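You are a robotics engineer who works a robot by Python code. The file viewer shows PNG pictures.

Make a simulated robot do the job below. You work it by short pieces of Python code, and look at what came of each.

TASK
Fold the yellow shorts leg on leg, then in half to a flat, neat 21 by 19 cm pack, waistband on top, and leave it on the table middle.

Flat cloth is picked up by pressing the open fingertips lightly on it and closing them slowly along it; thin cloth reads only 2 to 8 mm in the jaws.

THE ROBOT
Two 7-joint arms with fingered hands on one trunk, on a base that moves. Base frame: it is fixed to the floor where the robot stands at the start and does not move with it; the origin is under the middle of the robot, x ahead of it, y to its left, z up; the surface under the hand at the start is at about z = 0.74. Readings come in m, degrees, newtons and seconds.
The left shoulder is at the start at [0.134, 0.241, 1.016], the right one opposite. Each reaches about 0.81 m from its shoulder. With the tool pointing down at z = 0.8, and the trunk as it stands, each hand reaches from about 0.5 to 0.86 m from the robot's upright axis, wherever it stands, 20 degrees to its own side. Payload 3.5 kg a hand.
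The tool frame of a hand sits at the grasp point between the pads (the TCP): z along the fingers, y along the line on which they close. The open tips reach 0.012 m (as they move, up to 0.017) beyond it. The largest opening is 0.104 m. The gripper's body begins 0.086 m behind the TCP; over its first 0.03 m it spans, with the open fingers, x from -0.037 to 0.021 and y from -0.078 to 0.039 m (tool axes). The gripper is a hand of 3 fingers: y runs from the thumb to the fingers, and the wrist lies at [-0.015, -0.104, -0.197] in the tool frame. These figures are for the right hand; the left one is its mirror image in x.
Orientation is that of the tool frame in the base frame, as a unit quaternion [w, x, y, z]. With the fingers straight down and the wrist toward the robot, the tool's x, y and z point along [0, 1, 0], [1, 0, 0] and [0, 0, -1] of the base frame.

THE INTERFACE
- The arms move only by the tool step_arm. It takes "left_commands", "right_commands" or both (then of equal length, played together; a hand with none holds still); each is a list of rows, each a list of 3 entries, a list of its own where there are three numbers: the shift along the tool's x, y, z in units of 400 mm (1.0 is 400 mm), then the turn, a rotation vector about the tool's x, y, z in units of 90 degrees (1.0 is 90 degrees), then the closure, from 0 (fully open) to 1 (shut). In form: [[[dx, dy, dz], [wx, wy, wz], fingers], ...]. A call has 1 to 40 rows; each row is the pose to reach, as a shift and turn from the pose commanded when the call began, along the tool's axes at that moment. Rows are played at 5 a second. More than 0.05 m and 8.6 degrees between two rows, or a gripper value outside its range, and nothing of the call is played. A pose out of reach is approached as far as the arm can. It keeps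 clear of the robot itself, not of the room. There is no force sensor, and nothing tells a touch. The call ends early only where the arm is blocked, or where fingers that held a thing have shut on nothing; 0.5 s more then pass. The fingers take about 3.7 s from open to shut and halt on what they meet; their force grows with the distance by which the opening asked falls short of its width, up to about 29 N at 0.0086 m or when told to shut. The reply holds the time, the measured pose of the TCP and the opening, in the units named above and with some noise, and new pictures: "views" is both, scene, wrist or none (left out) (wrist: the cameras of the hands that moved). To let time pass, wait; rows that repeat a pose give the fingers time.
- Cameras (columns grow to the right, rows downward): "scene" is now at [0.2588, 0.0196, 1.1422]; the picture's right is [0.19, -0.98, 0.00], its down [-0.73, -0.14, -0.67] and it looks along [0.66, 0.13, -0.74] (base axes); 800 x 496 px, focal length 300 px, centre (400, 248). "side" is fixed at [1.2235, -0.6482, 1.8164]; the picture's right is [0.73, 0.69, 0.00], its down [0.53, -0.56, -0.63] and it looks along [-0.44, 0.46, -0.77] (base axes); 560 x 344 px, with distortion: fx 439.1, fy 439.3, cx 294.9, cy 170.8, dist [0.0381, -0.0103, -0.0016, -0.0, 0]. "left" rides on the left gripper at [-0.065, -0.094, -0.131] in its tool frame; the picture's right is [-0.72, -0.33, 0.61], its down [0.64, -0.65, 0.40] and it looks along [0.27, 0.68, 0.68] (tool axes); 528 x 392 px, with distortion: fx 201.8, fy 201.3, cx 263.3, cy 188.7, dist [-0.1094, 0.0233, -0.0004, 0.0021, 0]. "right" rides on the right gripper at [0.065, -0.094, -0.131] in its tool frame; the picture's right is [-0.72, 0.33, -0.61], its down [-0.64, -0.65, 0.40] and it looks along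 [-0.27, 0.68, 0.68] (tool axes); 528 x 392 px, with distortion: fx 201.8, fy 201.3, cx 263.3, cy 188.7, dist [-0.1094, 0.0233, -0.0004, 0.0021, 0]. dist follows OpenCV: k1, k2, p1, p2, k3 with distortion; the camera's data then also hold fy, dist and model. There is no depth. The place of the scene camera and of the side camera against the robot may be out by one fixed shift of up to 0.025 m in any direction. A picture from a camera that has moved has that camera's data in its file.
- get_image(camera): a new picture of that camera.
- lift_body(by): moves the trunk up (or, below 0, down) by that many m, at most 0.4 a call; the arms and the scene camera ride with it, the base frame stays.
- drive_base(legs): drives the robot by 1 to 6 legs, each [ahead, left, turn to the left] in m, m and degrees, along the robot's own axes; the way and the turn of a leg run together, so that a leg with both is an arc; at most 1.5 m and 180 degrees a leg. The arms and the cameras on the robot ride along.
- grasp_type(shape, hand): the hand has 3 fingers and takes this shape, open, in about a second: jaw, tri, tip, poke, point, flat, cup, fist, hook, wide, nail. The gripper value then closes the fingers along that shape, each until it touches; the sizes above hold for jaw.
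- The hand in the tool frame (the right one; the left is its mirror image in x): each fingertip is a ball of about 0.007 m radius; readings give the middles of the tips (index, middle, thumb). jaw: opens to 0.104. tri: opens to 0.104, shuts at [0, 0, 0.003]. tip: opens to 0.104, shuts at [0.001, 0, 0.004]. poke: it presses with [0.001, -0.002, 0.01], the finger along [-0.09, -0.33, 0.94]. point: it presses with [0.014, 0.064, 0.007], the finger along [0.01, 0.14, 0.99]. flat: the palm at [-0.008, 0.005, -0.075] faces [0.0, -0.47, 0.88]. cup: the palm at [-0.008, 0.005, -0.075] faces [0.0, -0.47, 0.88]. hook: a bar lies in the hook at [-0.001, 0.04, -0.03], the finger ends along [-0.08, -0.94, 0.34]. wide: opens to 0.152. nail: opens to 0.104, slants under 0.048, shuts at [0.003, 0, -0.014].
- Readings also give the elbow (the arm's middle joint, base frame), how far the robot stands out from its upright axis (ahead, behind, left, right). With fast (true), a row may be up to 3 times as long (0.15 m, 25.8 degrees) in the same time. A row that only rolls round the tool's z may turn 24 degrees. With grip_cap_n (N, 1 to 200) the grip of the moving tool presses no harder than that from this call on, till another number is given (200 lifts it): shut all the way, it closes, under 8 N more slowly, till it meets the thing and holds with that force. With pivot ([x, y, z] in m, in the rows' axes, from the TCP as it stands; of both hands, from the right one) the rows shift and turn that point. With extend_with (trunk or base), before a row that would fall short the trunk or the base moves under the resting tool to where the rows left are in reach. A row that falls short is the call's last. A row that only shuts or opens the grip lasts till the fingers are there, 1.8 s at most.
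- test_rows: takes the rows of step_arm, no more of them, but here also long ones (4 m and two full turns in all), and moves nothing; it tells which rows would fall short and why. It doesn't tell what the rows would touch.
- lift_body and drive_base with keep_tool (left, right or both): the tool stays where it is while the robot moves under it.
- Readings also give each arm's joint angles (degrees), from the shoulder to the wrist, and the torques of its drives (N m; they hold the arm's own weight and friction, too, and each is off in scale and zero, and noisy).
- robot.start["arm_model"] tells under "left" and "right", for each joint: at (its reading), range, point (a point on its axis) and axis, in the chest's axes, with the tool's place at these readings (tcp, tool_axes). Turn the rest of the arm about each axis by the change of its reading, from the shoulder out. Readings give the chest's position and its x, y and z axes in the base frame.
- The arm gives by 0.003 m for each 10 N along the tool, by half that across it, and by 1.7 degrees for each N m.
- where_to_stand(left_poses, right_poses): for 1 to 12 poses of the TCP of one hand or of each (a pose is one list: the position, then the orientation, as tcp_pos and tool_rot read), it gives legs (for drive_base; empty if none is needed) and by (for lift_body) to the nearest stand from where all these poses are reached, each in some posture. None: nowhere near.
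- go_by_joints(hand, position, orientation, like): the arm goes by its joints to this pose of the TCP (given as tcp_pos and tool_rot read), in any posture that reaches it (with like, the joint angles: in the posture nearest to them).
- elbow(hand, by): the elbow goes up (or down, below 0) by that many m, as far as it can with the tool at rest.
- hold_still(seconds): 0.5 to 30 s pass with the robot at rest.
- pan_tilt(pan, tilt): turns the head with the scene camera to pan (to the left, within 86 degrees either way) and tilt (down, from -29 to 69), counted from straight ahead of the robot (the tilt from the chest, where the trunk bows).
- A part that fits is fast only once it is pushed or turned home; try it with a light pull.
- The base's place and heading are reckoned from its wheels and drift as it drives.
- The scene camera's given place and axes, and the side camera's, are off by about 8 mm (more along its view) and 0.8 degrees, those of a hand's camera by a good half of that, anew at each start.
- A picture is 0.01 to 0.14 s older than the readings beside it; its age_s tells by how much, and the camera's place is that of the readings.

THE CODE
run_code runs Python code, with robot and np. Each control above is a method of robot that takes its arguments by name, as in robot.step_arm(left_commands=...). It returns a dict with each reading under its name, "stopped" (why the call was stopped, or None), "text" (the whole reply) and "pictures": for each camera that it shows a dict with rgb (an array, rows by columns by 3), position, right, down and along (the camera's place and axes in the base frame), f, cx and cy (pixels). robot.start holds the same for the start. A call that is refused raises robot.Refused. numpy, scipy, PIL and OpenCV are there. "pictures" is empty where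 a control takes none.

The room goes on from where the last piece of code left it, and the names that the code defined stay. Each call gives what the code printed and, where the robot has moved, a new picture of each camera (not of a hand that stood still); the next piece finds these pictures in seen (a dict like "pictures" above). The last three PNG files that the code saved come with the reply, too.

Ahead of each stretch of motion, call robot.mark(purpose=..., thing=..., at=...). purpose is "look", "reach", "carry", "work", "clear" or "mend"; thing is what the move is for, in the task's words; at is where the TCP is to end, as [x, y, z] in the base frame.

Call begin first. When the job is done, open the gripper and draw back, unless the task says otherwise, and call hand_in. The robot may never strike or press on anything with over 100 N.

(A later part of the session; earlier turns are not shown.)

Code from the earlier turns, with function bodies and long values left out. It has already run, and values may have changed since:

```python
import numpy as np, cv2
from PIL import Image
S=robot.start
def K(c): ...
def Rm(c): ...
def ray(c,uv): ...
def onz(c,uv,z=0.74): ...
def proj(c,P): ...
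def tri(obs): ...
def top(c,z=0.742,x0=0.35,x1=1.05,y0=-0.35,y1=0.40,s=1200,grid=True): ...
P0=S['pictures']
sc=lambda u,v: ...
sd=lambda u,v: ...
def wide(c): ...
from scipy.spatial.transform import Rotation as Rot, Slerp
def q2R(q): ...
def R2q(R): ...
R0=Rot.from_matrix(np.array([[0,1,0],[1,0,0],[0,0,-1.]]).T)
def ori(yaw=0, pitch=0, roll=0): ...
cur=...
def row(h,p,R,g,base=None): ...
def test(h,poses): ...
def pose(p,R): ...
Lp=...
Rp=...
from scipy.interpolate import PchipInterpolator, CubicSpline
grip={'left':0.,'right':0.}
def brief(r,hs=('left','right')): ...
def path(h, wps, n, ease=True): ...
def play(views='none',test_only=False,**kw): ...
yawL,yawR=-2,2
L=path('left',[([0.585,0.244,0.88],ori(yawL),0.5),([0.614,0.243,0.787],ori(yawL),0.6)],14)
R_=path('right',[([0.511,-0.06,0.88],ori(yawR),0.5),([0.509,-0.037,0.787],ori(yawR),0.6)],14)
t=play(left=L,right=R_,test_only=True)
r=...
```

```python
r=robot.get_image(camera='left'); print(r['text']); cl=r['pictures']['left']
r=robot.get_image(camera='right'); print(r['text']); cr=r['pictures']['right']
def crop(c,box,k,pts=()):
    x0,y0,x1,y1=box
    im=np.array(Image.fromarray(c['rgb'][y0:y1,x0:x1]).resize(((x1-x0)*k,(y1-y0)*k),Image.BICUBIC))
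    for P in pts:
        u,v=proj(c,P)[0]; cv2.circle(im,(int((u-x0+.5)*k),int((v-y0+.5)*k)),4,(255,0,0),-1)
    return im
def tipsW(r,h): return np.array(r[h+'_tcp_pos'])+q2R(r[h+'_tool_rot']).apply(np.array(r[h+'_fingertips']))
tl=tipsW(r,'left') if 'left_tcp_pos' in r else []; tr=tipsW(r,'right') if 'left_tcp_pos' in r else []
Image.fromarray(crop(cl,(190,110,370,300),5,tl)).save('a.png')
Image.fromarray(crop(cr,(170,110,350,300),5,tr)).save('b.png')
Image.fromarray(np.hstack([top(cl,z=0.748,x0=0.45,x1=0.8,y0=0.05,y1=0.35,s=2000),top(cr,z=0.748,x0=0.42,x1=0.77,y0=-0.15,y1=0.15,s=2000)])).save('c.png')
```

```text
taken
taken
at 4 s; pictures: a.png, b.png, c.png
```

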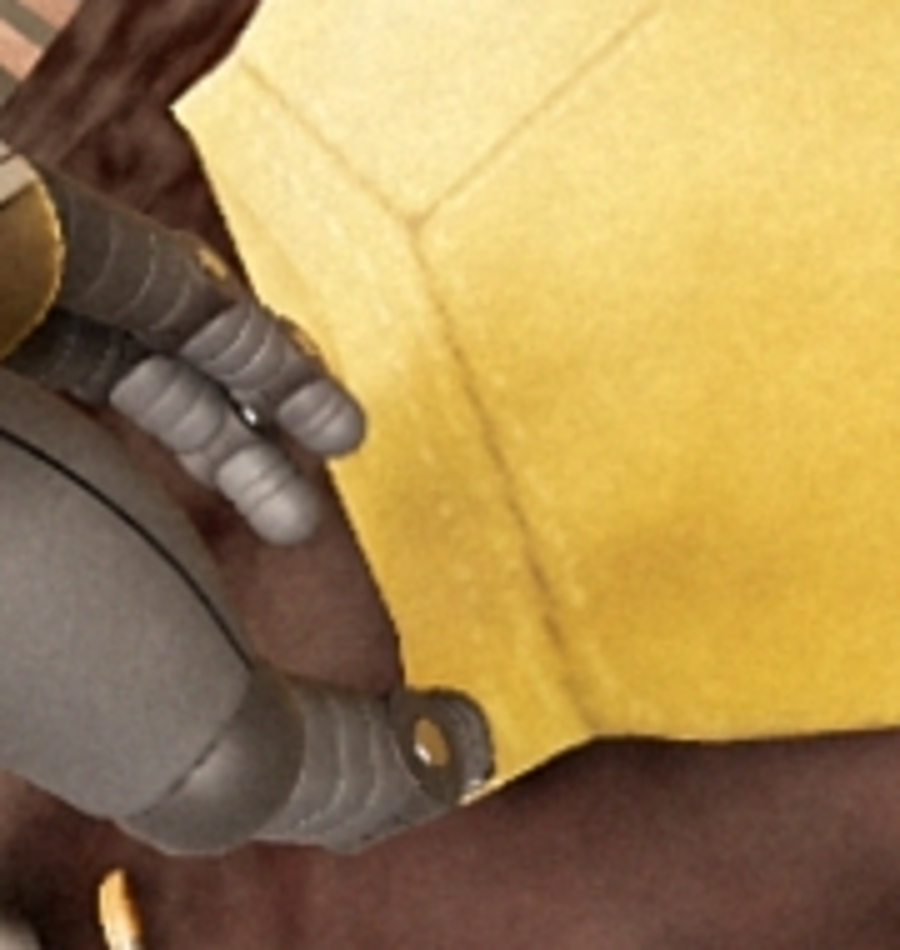

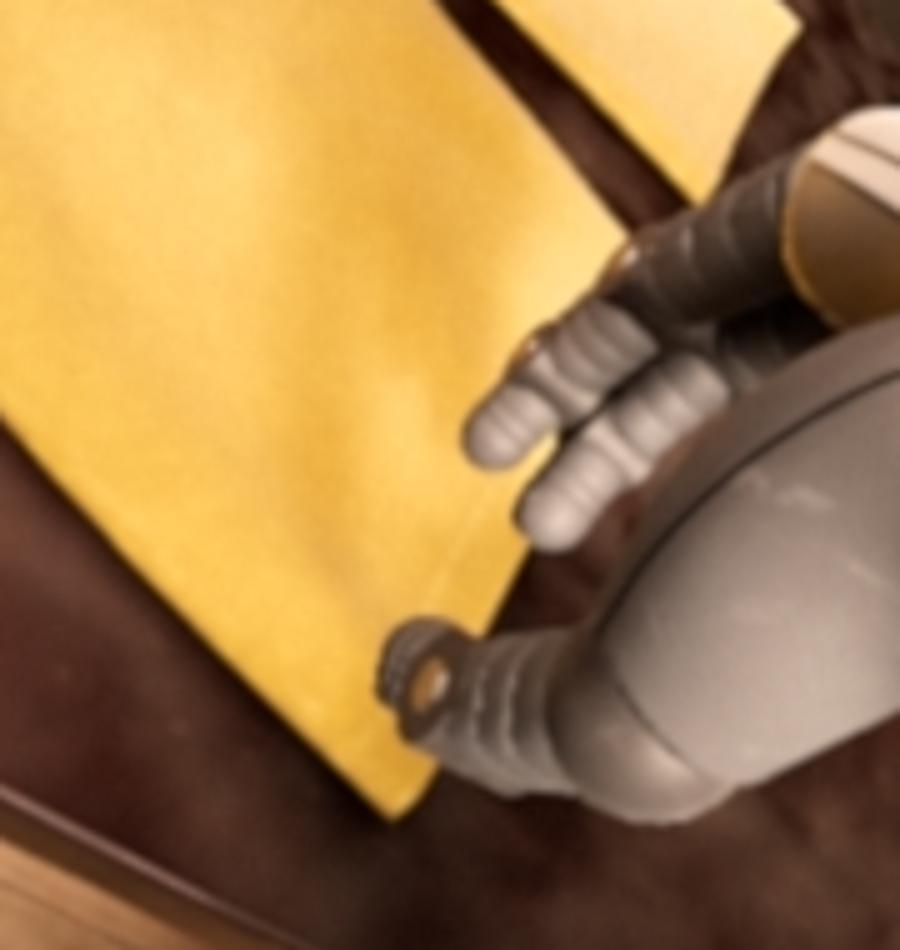

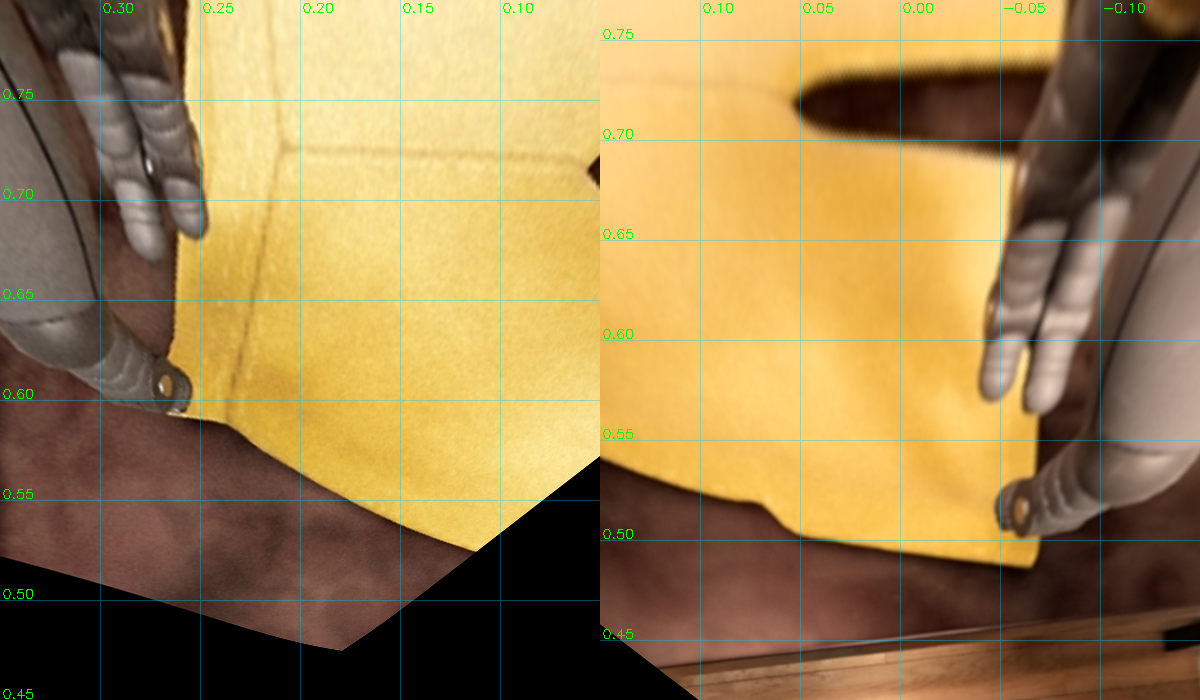

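```python
for h,c,tips in [('left',cl,[[-0.0062,0.028,0.004],[0.0104,0.0278,0.0041],[-0.0001,-0.03,0.0026]]),('right',cr,[[0.0055,0.025,0.004],[-0.011,0.0247,0.0031],[0.0011,-0.0231,0.0022]])]:
    W=cur[h][0]+cur[h][1].apply(tips); print(h,proj(c,W).round(1))
cl_=lambda u,v:(190+(u+.5)/5-.5,110+(v+.5)/5-.5); cr_=lambda u,v:(170+(u+.5)/5-.5,110+(v+.5)/5-.5)
print('seen L',cl_(330,418),cl_(283,507),'R',cr_(497,433),cr_(552,515))
# dense plane sweep for the table height, on the wood grain
def sweep(c1,c2,x0,x1,y0,y1,zs=np.arange(0.72,0.77,0.001)):
    out=[]
    for z in zs:
        a,b=[cv2.cvtColor(top(c,z,x0,x1,y0,y1,s=800,grid=False),cv2.COLOR_RGB2GRAY).astype(np.float32) for c in(c1,c2)]
        a=cv2.GaussianBlur(a,(0,0),2)-cv2.GaussianBlur(a,(0,0),12); b=cv2.GaussianBlur(b,(0,0),2)-cv2.GaussianBlur(b,(0,0),12)
        out.append(np.corrcoef(a.ravel(),b.ravel())[0,1])
    i=int(np.argmax(out)); return round(zs[i],3),round(out[i],2)
print(sweep(cl,P0['left'],0.45,0.56,0.2,0.33),sweep(cr,P0['right'],0.47,0.53,0.08,0.2),sweep(cl,cr,0.46,0.53,0.15,0.25))
print('hem corner',tri([(cr,cr_(395,820)),(P0['right'],(101,239)),(P0['left'],(473,131))]))
print('crotch',tri([(cr,(254,101)),(cl,(369,70)),(P0['right'],(138,134)),(P0['left'],(344,122))]))
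print('waist far',tri([(cl,cl_(172,107)),(P0['right'],(123,58)),(P0['left'],(268,144))]))
print('seam junction',tri([(cl,cl_(415,224)),(P0['side'],sd(757,318)),(P0['right'],(91,88))]))
print('band near seam',tri([(cl,cl_(597,735)),(P0['side'],sd(607,173)),(P0['right'],(7,94))]))
print('brush tip',tri([(cl,(212.5,284)),(P0['left'],(269.5,217)),(P0['side'],sd(797,98))]))
Image.fromarray(crop(P0['left'],(250,40,490,230),5)).save('a.png')
Image.fromarray(crop(P0['right'],(0,40,240,250),5)).save('b.png')
```

```text
left [[264.1 201.6]
 [251.8 212.5]
 [282.4 259. ]]
right [[262.3 204. ]
 [275.1 214.6]
 [247.3 249.7]]
seen L (255.60000000000002, 193.2) (246.2, 211.0) R (269.0, 196.2) (280.0, 212.6)
(np.float64(0.765), np.float64(-0.06)) (np.float64(0.751), np.float64(0.46)) (np.float64(0.72), np.float64(0.03))
hem corner (array([ 0.48614216, -0.06149714,  0.75607459]), [array([ 1.1, -2.8]), array([-0.5,  1.1]), array([0.3, 0.4])])
crotch (array([0.71812745, 0.05445014, 0.74710031]), [array([-1.5, -0.9]), array([ 0.1, -1.3]), array([0.7, 0.2]), array([0.3, 0.1])])
waist far (array([0.86772243, 0.25230835, 0.75535528]), [array([-0.3, -0.3]), array([-0.2,  0.7]), array([-0.4, -0.1])])
seam junction (array([0.73323177, 0.20923682, 0.74178245]), [array([-0. ,  0.4]), array([ 0.4, -0.7]), array([1., 1.])])
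band near seam (array([0.59722889, 0.24483477, 0.73726288]), [array([-6.2, -1.1]), array([ 0.2, -1.5]), array([4.3, 5.6])])
brush tip (array([0.64100787, 0.36600803, 0.73786853]), [array([ 1.5, -4.1]), array([0.1, 1.3]), array([ 0.1, -0.8])])
at 4 s; pictures: a.png, b.png
```

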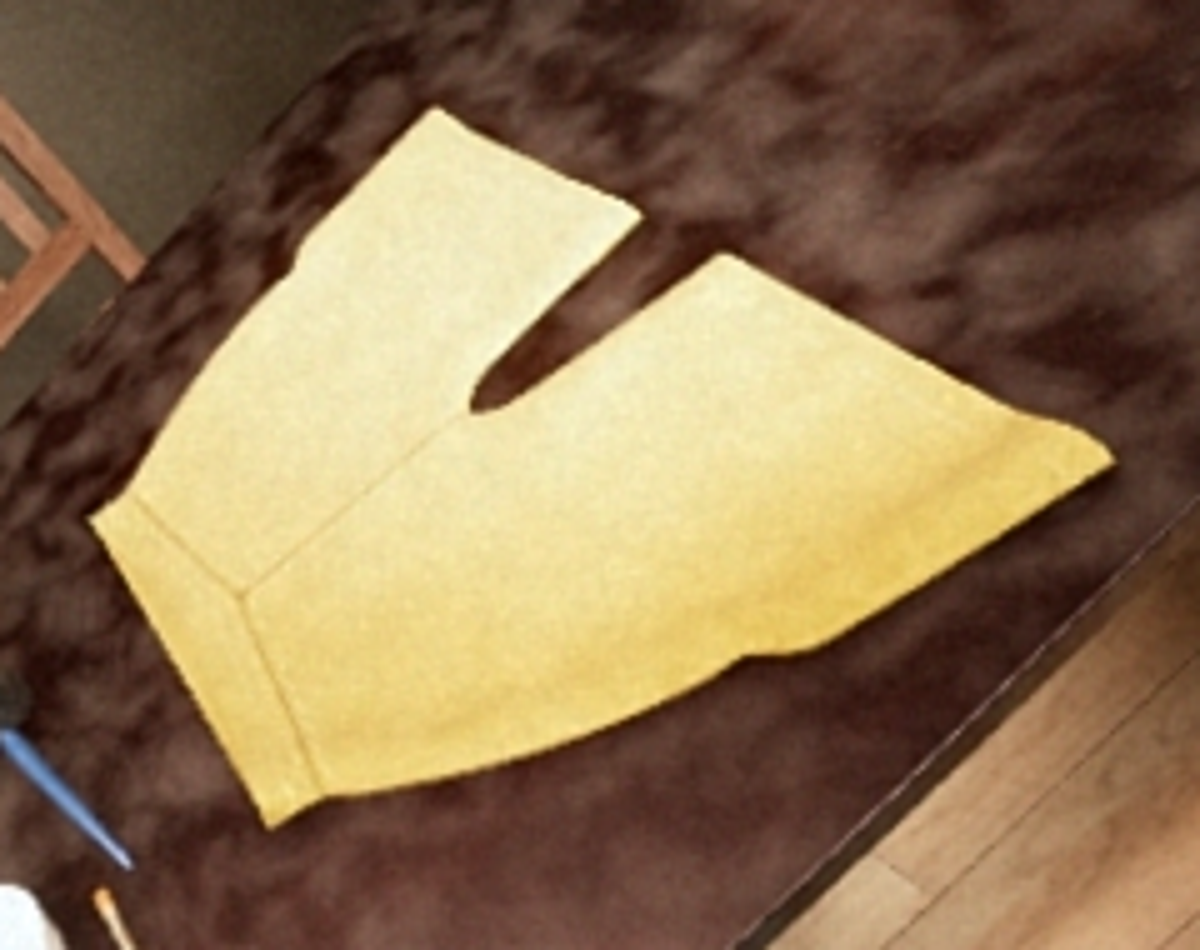

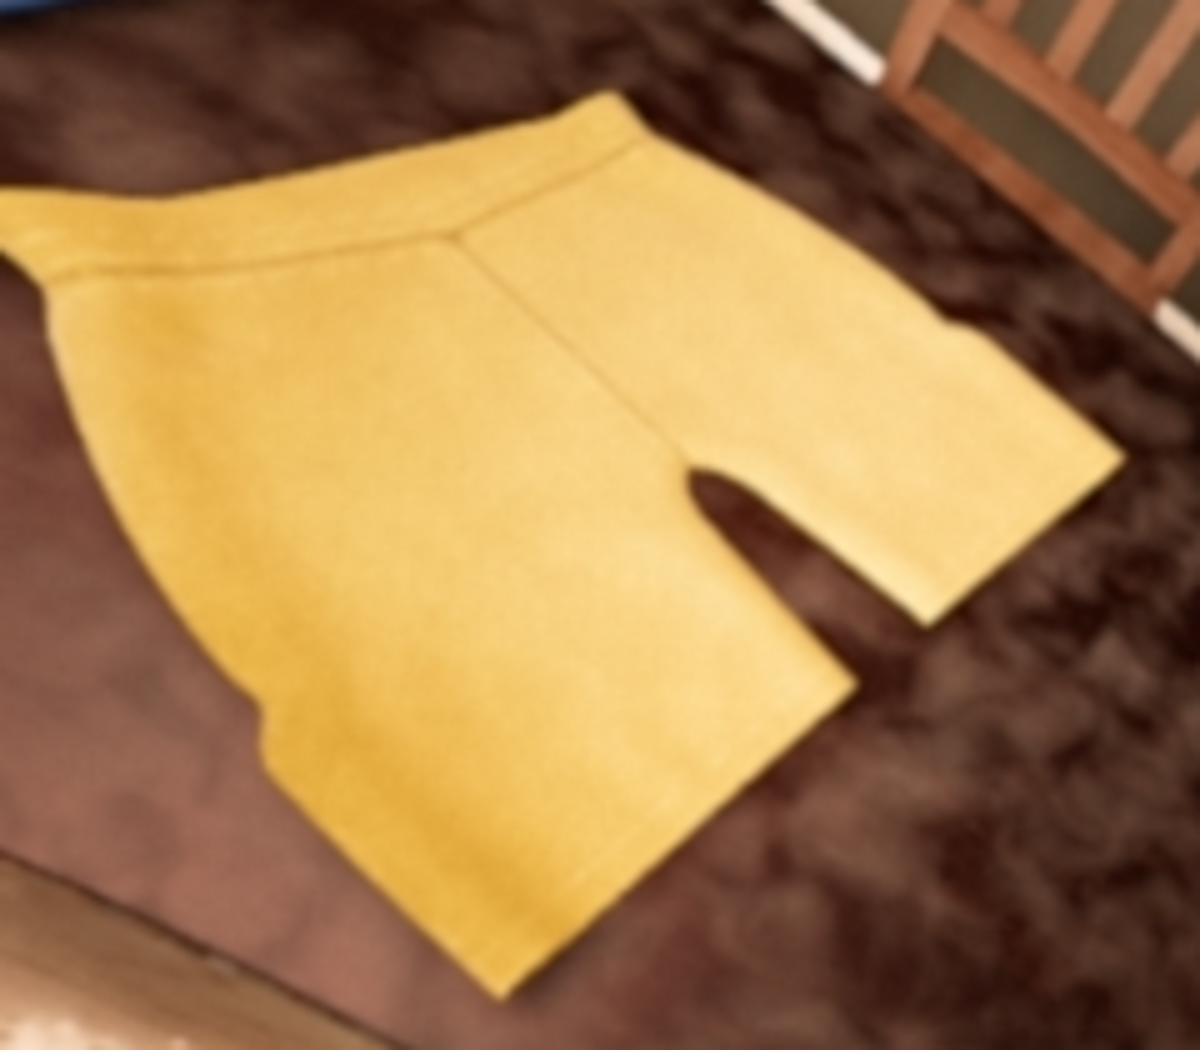

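```python
L=path('left',[([0.608,0.244,0.77],ori(yawL),0.6),([0.607,0.244,0.752],ori(yawL),0.6)],6)
R_=path('right',[([0.501,-0.037,0.77],ori(yawR),0.6),([0.500,-0.037,0.752],ori(yawR),0.6)],6)
r=play(left=L,right=R_); brief(r)
```

```text
t 5.8 stopped None
left [0.6077 0.2442 0.7542] err mm [0.7 0.2 2.2] rot err [-0.2 -0.5  0.1] open 0.0414
   tips [[-0.0065, 0.0277, 0.004], [0.0113, 0.0257, 0.0044], [0.0007, -0.0293, 0.0025]] world [[0.6352, 0.2368, 0.7505], [0.6338, 0.2546, 0.75], [0.5785, 0.2459, 0.7514]]
   tq [9.55, 1.59, 3.96, 1.45, -0.02, 0.18, 0.04] q [98.6, 56.3, -90.1, 111.3, 48.8, -63.8, 63.0] elbow [0.322, 0.475, 0.982]
right [ 0.5001 -0.0373  0.7533] err mm [ 0.1 -0.3  1.3] rot err [-0.1 -0.1  0.1] open 0.0407
   tips [[0.0053, 0.0275, 0.0034], [-0.011, 0.0278, 0.0035], [-0.0006, -0.0286, 0.0031]] world [[0.5274, -0.031, 0.7499], [0.5283, -0.0473, 0.7499], [0.4715, -0.039, 0.7502]]
   tq [13.21, -0.86, 7.19, 0.74, -0.31, -0.07, 0.1] q [111.8, 21.3, -106.7, 123.1, -132.7, 84.3, -73.3] elbow [0.425, -0.324, 1.024]
at 6 s; pictures: scene, right, left, side
```

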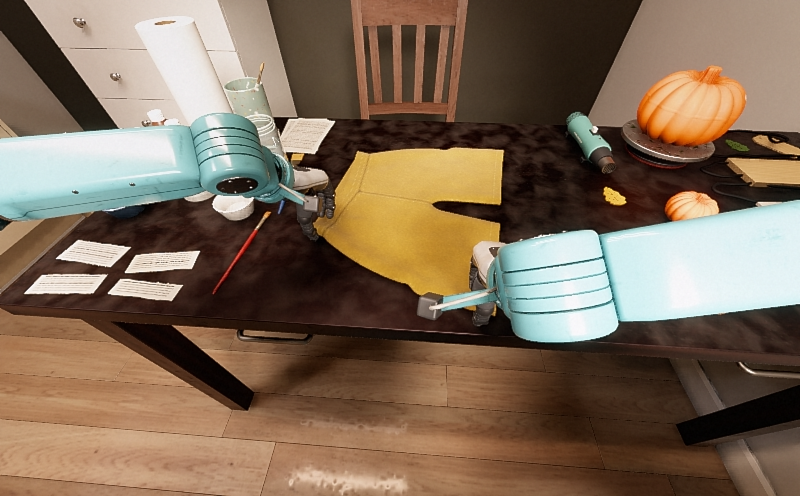

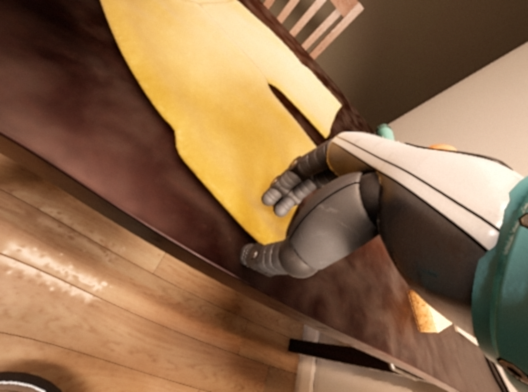

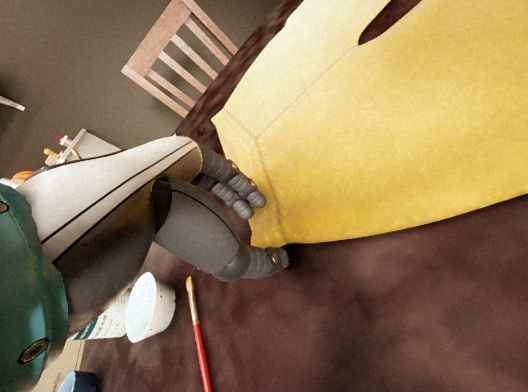

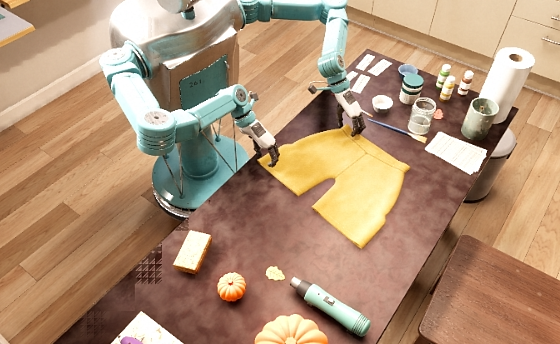

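```python
def closing(h,dp,n=10,hold=3,g1=1.0):
    p,R=cur[h]; g0=grip[h]
    out=[(p+np.array(dp)*i/n,R,g0+(g1-g0)*i/n) for i in range(1,n+1)]
    return out+[out[-1]]*hold
robot.mark(purpose='work',thing='pinch the near edge of the yellow shorts',at=[0.512,-0.037,0.752])
r=play(left=closing('left',[0.012,0,0.0005]),right=closing('right',[0.012,0,0])); brief(r)
def shots():
    return {k:robot.get_image(camera=k)['pictures'][k] for k in('scene','side','left','right')}
C=shots()
Image.fromarray(np.hstack([crop(C['left'],(200,130,350,300),4),crop(C['right'],(180,130,330,300),4)])).save('a.png')
```

```text
t 8.9 stopped None
left [0.6189 0.2435 0.7544] err mm [-0.1 -0.5  1.9] rot err [-0.3 -0.4 -0.1] open 0.0041
   tips [[-0.0054, 0.0097, 0.0042], [0.012, 0.0037, 0.0013], [-0.0007, -0.003, 0.0012]] world [[0.6284, 0.2377, 0.7503], [0.623, 0.2554, 0.7531], [0.6159, 0.2429, 0.7532]]
   tq [10.71, 2.21, 4.24, -0.15, -0.3, -0.16, -0.05] q [100.4, 54.8, -91.8, 108.3, 50.2, -62.2, 62.0] elbow [0.329, 0.47, 0.986]
right [ 0.5119 -0.0361  0.7537] err mm [-0.1  0.9  1.7] rot err [ 0.  -0.2  0.3] open 0.0056
   tips [[0.0057, 0.0076, 0.0037], [-0.0112, 0.0087, 0.0017], [-0.001, -0.0023, 0.0005]] world [[0.5193, -0.0301, 0.75], [0.521, -0.0469, 0.752], [0.5096, -0.0372, 0.7532]]
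   tq [12.81, 0.25, 5.66, 0.79, -0.05, 0.29, 0.03] q [111.9, 21.4, -106.5, 120.7, -132.3, 82.7, -75.3] elbow [0.425, -0.325, 1.024]
at 9 s; pictures: scene, right, left, side, a.png
```

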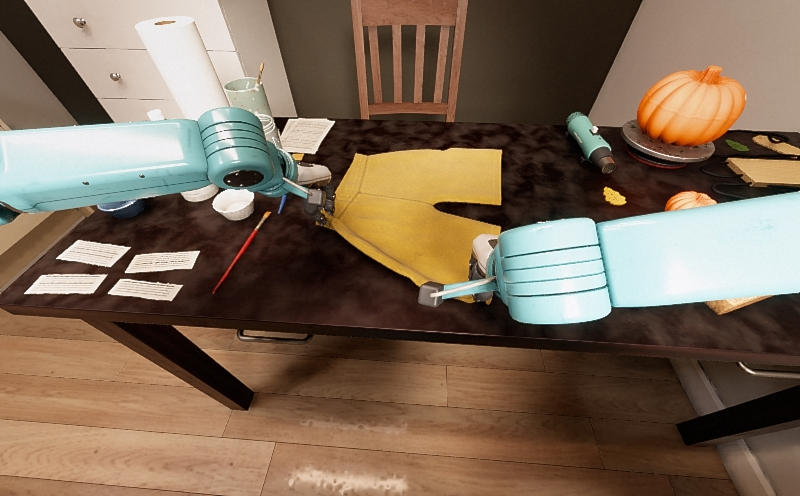

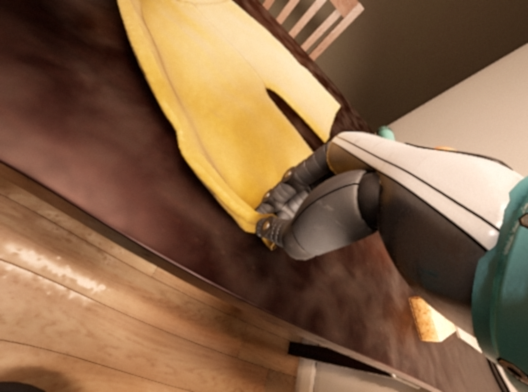

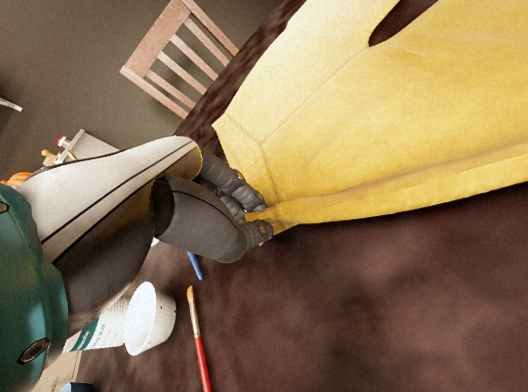

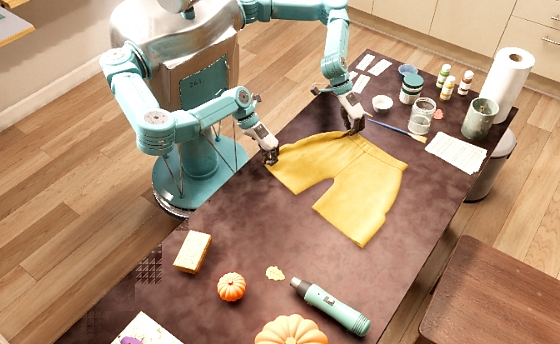

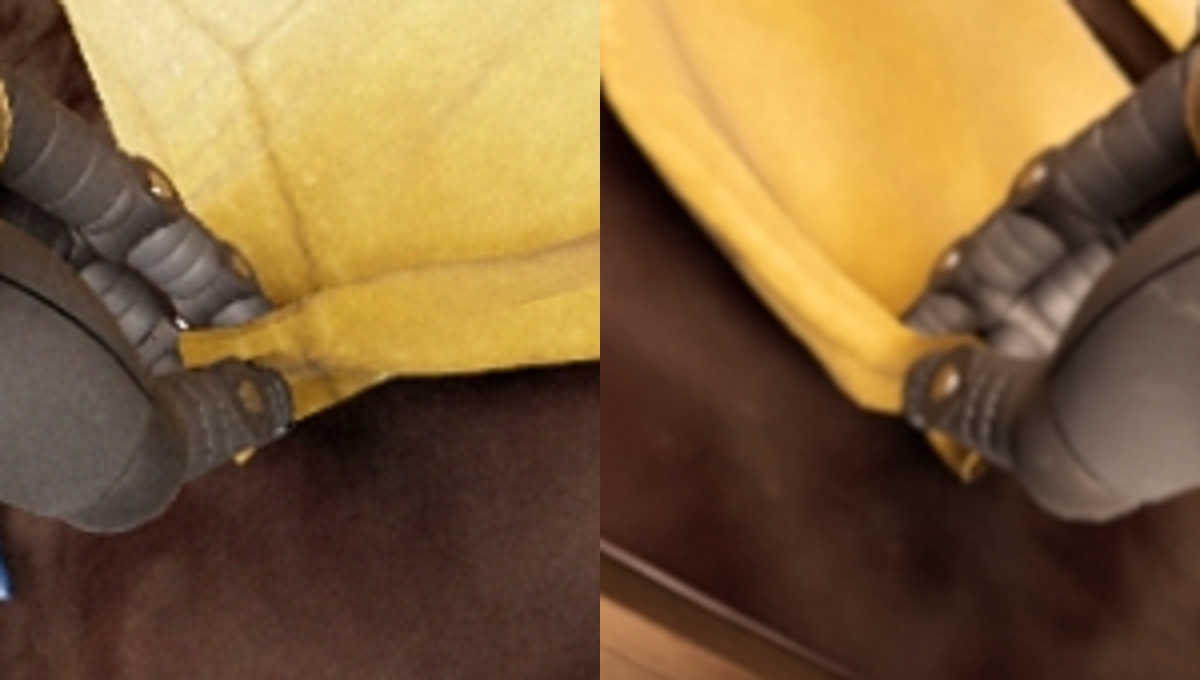

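```python
L=path('left',[([0.613,0.243,0.772],ori(yawL),1),([0.577,0.234,0.792],ori(yawL),1)],9)
R_=path('right',[([0.507,-0.038,0.78],ori(yawR),1),([0.475,-0.047,0.818],ori(yawR),1)],9)
t=play(left=L,right=R_,test_only=True)
if 'every row is in reach' in t:
    robot.mark(purpose='work',thing='fold the near leg of the yellow shorts onto the far leg',at=[0.475,-0.047,0.818])
    r=play(left=L,right=R_); brief(r)
    C=shots()
    Image.fromarray(crop(C['side'],(240,100,430,270),6)).save('a.png')
    Image.fromarray(top(C['side'],0.747)).save('b.png')
```

```text
every row is in reach
left fingertips at the last pose, as now bent (base frame): [[0.587, 0.228, 0.788], [0.582, 0.246, 0.791], [0.574, 0.234, 0.792]]
right fingertips at the last pose, as now bent (base frame): [[0.482, -0.041, 0.815], [0.483, -0.058, 0.816], [0.473, -0.048, 0.818]]
t 11.2 stopped None
left [0.5775 0.2342 0.7926] err mm [0.5 0.2 0.6] rot err [-0.1 -0.2 -0.1] open 0.003
   tips [[-0.0067, 0.0097, 0.0037], [0.0109, 0.0038, 0.0008], [-0.0007, -0.003, 0.0012]] world [[0.587, 0.2271, 0.789], [0.5817, 0.245, 0.7918], [0.5745, 0.2336, 0.7914]]
   tq [10.41, 0.77, 5.18, 0.19, -0.61, 0.06, 0.04] q [103.4, 58.8, -89.0, 120.1, 52.5, -70.5, 65.6] elbow [0.314, 0.484, 1.0]
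right [ 0.4746 -0.0469  0.818 ] err mm [-0.4  0.1  0. ] rot err [-0.1  0.1  0.3] open 0.0007
   tips [[0.0068, 0.007, 0.0035], [-0.0124, 0.0066, 0.0035], [-0.0001, -0.0015, 0.0015]] world [[0.4813, -0.0398, 0.8145], [0.4817, -0.059, 0.8145], [0.4731, -0.0471, 0.8165]]
   tq [13.92, -0.36, 7.36, -0.03, -0.38, 0.13, 0.05] q [119.9, 23.9, -100.4, 130.8, -121.6, 89.1, -72.8] elbow [0.417, -0.337, 1.067]
at 11 s; pictures: scene, right, left, side, a.png, b.png
```

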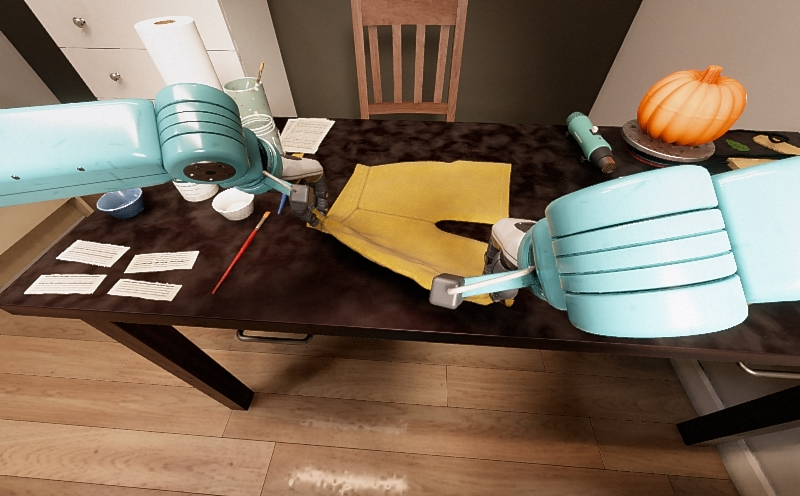

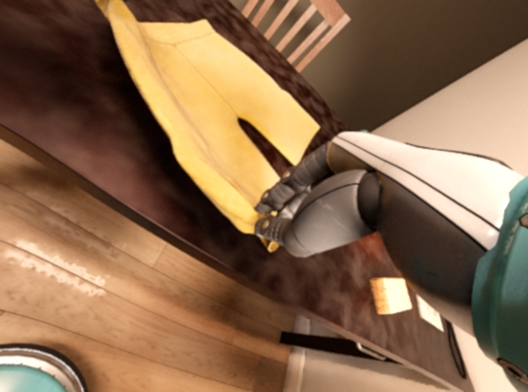

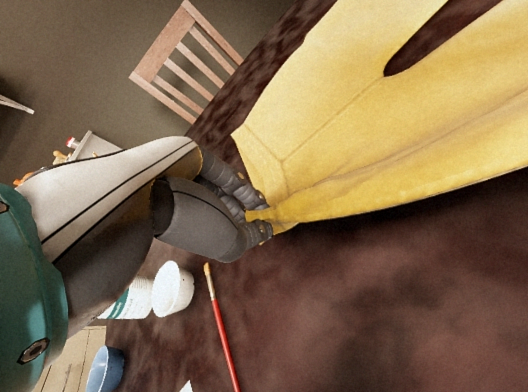

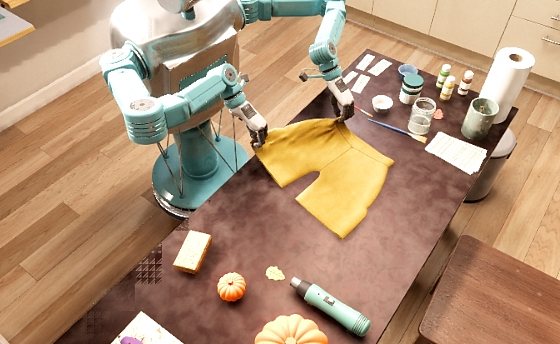

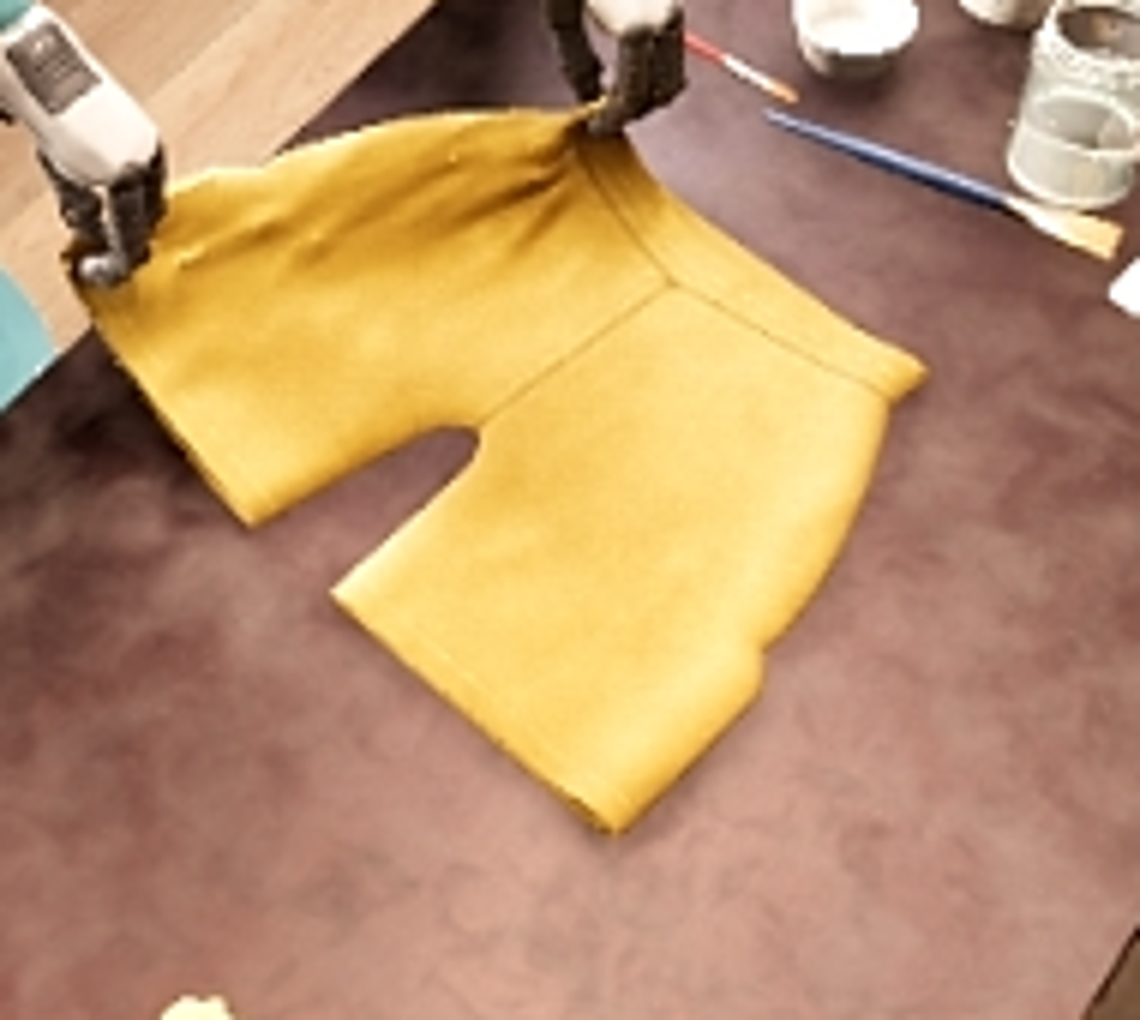

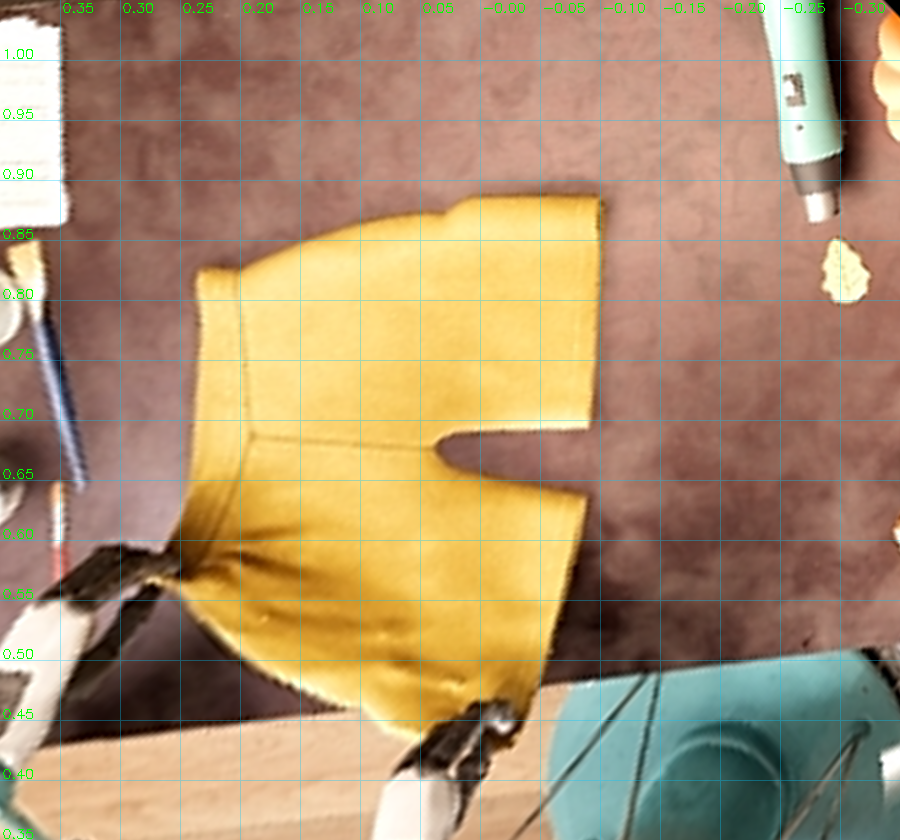

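```python
nrm=np.array([0.998,-0.061,0]); FL=np.array([0.681,0.2277,0.75]); FR=np.array([0.662,-0.0585,0.75]); up=np.array([0,0,1.])
L=path('left',[(FL-0.082*nrm+0.075*up,ori(yawL,-6),1)],9)
R_=path('right',[(FR-0.15*nrm+0.125*up,ori(yawR,-3),1),(FR-0.085*nrm+0.172*up,ori(yawR,-6),1)],9)
t=play(left=L,right=R_,test_only=True)
if 'every row is in reach' in t:
    robot.mark(purpose='work',thing='fold the near leg of the yellow shorts onto the far leg',at=[0.745,-0.063,0.922])
    r=play(left=L,right=R_); brief(r)
    if r['stopped'] is None:
        r=robot.drive_base(legs=[[0.165,-0.008,0]]); print(r['text'])
        C=shots()
        Image.fromarray(crop(C['side'],(240,80,430,250),6)).save('a.png')
        Image.fromarray(top(C['side'],0.747)).save('b.png')
```

```text
every row is in reach
left fingertips at the last pose, as now bent (base frame): [[0.609, 0.225, 0.82], [0.604, 0.244, 0.824], [0.596, 0.233, 0.825]]
right fingertips at the last pose, as now bent (base frame): [[0.583, -0.046, 0.917], [0.584, -0.065, 0.918], [0.575, -0.053, 0.921]]
t 13.6 stopped None
left [0.5995 0.2324 0.8251] err mm [ 0.3 -0.3  0.1] rot err [-0.1  0.   0.1] open 0.003
   tips [[-0.0067, 0.0097, 0.0037], [0.0109, 0.0038, 0.0008], [-0.0007, -0.003, 0.0012]] world [[0.6085, 0.2254, 0.8204], [0.6036, 0.2432, 0.8239], [0.5964, 0.2318, 0.8242]]
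   tq [11.37, 1.26, 5.58, -0.27, -0.33, 0.2, -0.07] q [108.0, 53.2, -86.0, 109.2, 65.4, -75.4, 56.5] elbow [0.338, 0.465, 1.015]
right [ 0.5778 -0.0535  0.9221] err mm [ 0.6 -0.2  0.1] rot err [ 0.  -0.2  0.1] open 0.0007
   tips [[0.0068, 0.007, 0.0035], [-0.0124, 0.0066, 0.0035], [-0.0001, -0.0015, 0.0015]] world [[0.5842, -0.0465, 0.9179], [0.5845, -0.0657, 0.918], [0.5762, -0.0537, 0.9208]]
   tq [15.6, -0.23, 8.34, -0.64, -0.52, -0.15, 0.09] q [126.7, 23.9, -90.7, 100.9, -102.7, 85.4, -104.3] elbow [0.407, -0.336, 1.104]
clock: 15.9
left_tcp_pos: [0.7618, 0.2247, 0.8248]
left_tool_rot: [-0.037, 0.719, 0.693, -0.037]
left_opening: 0.003
left_shape: jaw
left_fingertips: [[-0.0067, 0.0097, 0.0037], [0.0109, 0.0038, 0.0008], [-0.0007, -0.003, 0.0012]]
left_joint angles: [108.0, 53.3, -86.0, 109.2, 65.4, -75.3, 56.5]
left_joint torques: [11.98, 1.19, 5.1, -0.12, -0.39, 0.08, -0.04]
left_elbow: [0.5, 0.457, 1.015]
right_tcp_pos: [0.7394, -0.0614, 0.922]
right_tool_rot: [-0.036, 0.694, 0.718, -0.037]
right_opening: 0.0007
right_shape: jaw
right_fingertips: [[0.0068, 0.007, 0.0035], [-0.0124, 0.0066, 0.0035], [-0.0001, -0.0015, 0.0015]]
right_joint angles: [126.7, 23.9, -90.7, 101.0, -102.6, 85.4, -104.2]
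right_joint torques: [16.42, -0.16, 8.25, -1.17, -0.47, -0.07, 0.07]
right_elbow: [0.569, -0.344, 1.104]
trunk travel left (down, up): [-0.116, 0.638]
robot x, y, heading: [0.163, -0.0065, -0.2]
stands out: [0.65, 0.24, 0.53, 0.39]
chest position: [0.2774, -0.0075, 1.0218]
chest axes: [[0.9475, -0.001, -0.3197], [0.001, 1.0, 0.0], [0.3197, -0.0003, 0.9475]]
head pan, tilt: [11.0, 47.9]
at 16 s; pictures: scene, right, left, side, a.png, b.png
```

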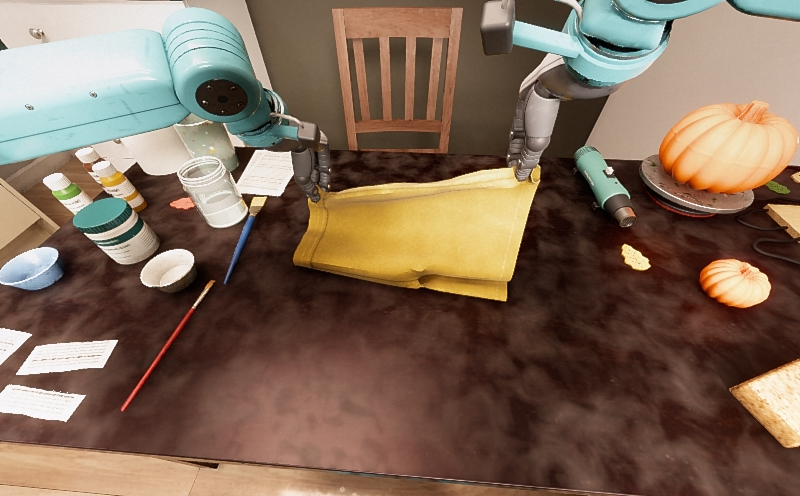

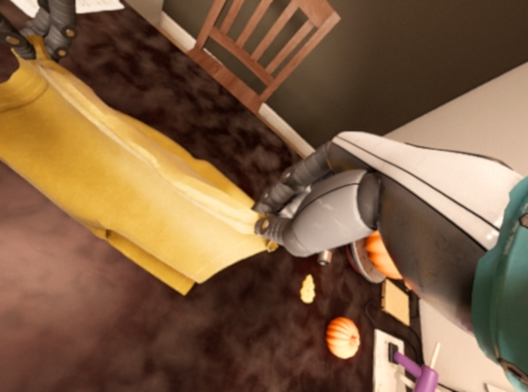

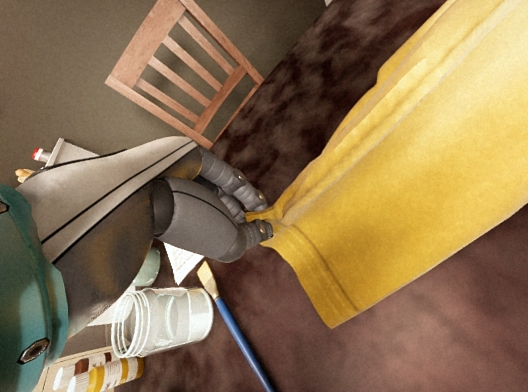

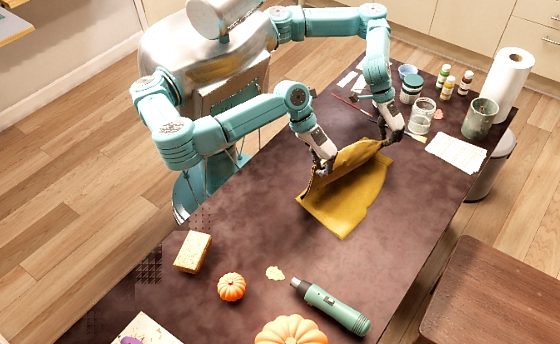

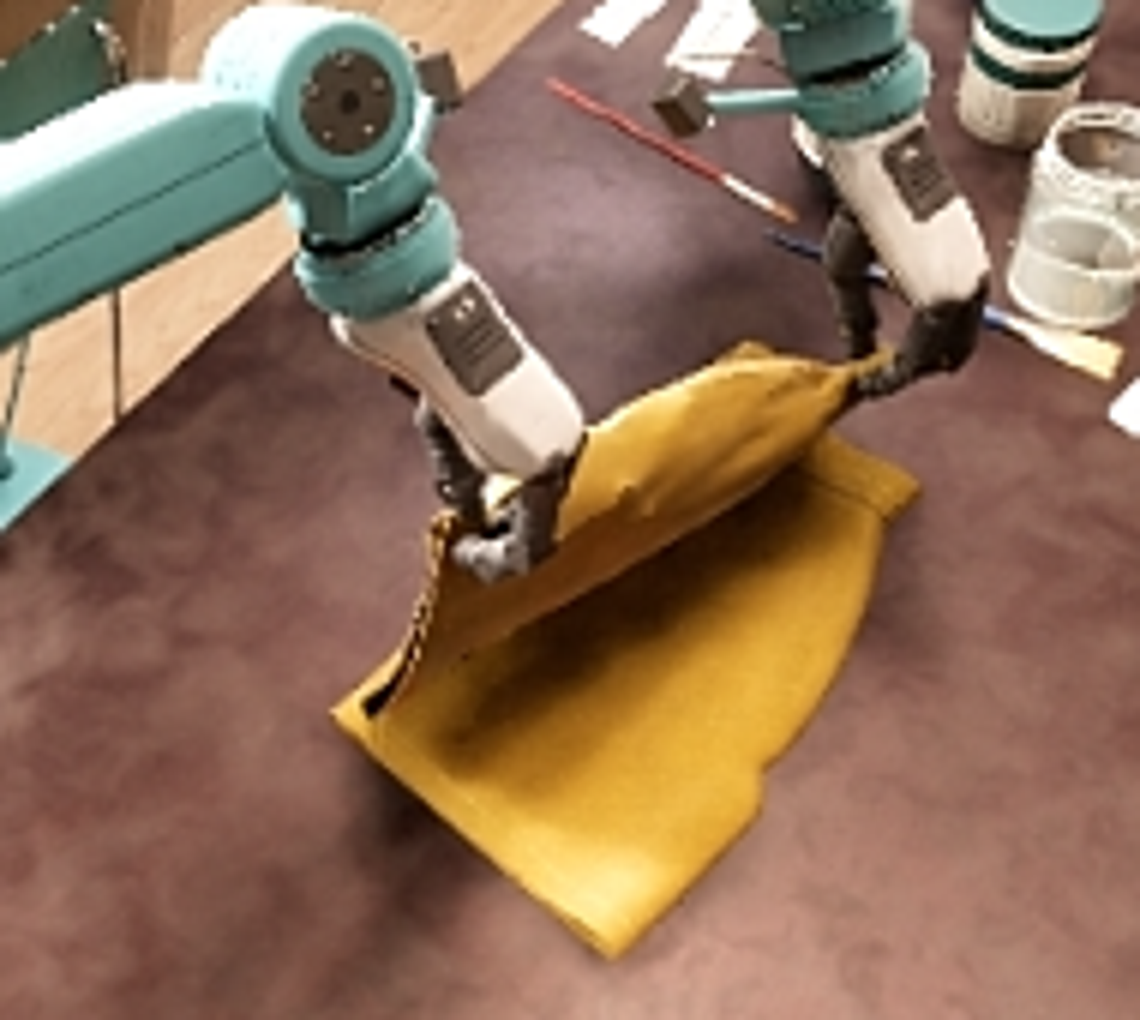

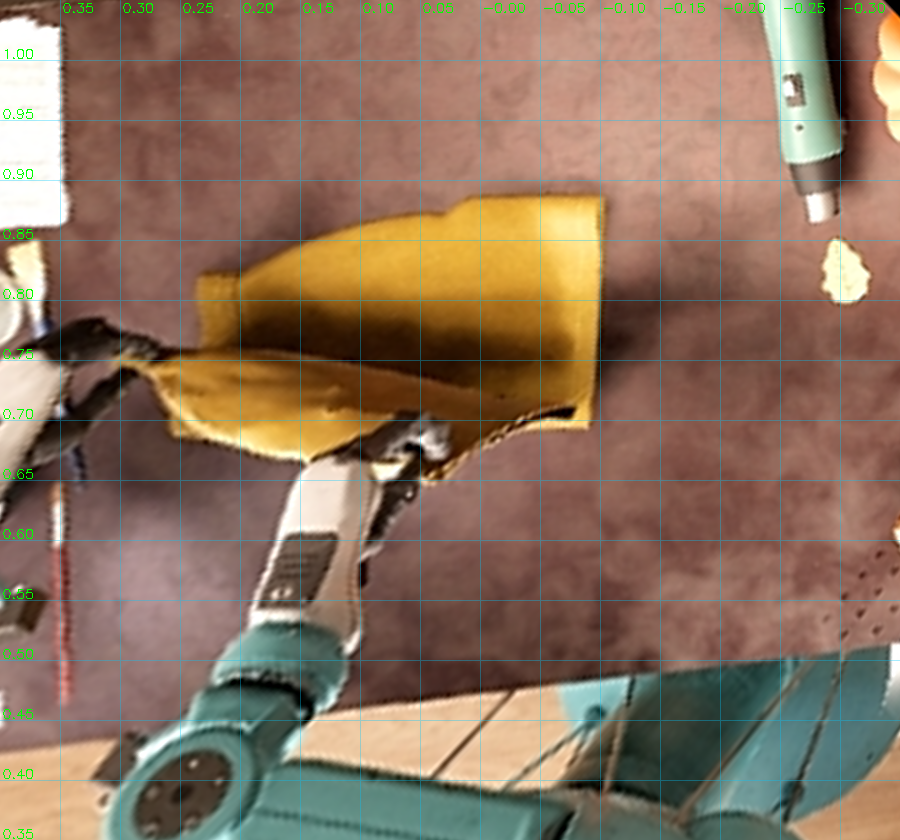

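```python
def sync(r):
    for h in('left','right'): cur[h]=(np.array(r[h+'_tcp_pos']),q2R(r[h+'_tool_rot']))
sync(r)
Image.fromarray(np.hstack([top(P0['right'],0.744,0.6,1.0,-0.4,0.0,1500),top(C['right'],0.744,0.6,1.0,-0.4,0.0,1500)])).save('a.png')
Image.fromarray(np.hstack([top(cl,0.746,0.55,0.95,0.1,0.5,1500),top(C['left'],0.746,0.55,0.95,0.1,0.5,1500)])).save('b.png')
Image.fromarray(np.hstack([top(P0['scene'],0.744,0.4,1.05,-0.4,0.5,700),top(C['scene'],0.744,0.4,1.05,-0.4,0.5,700)])).save('c.png')
```

```text
at 16 s; pictures: a.png, b.png, c.png
```

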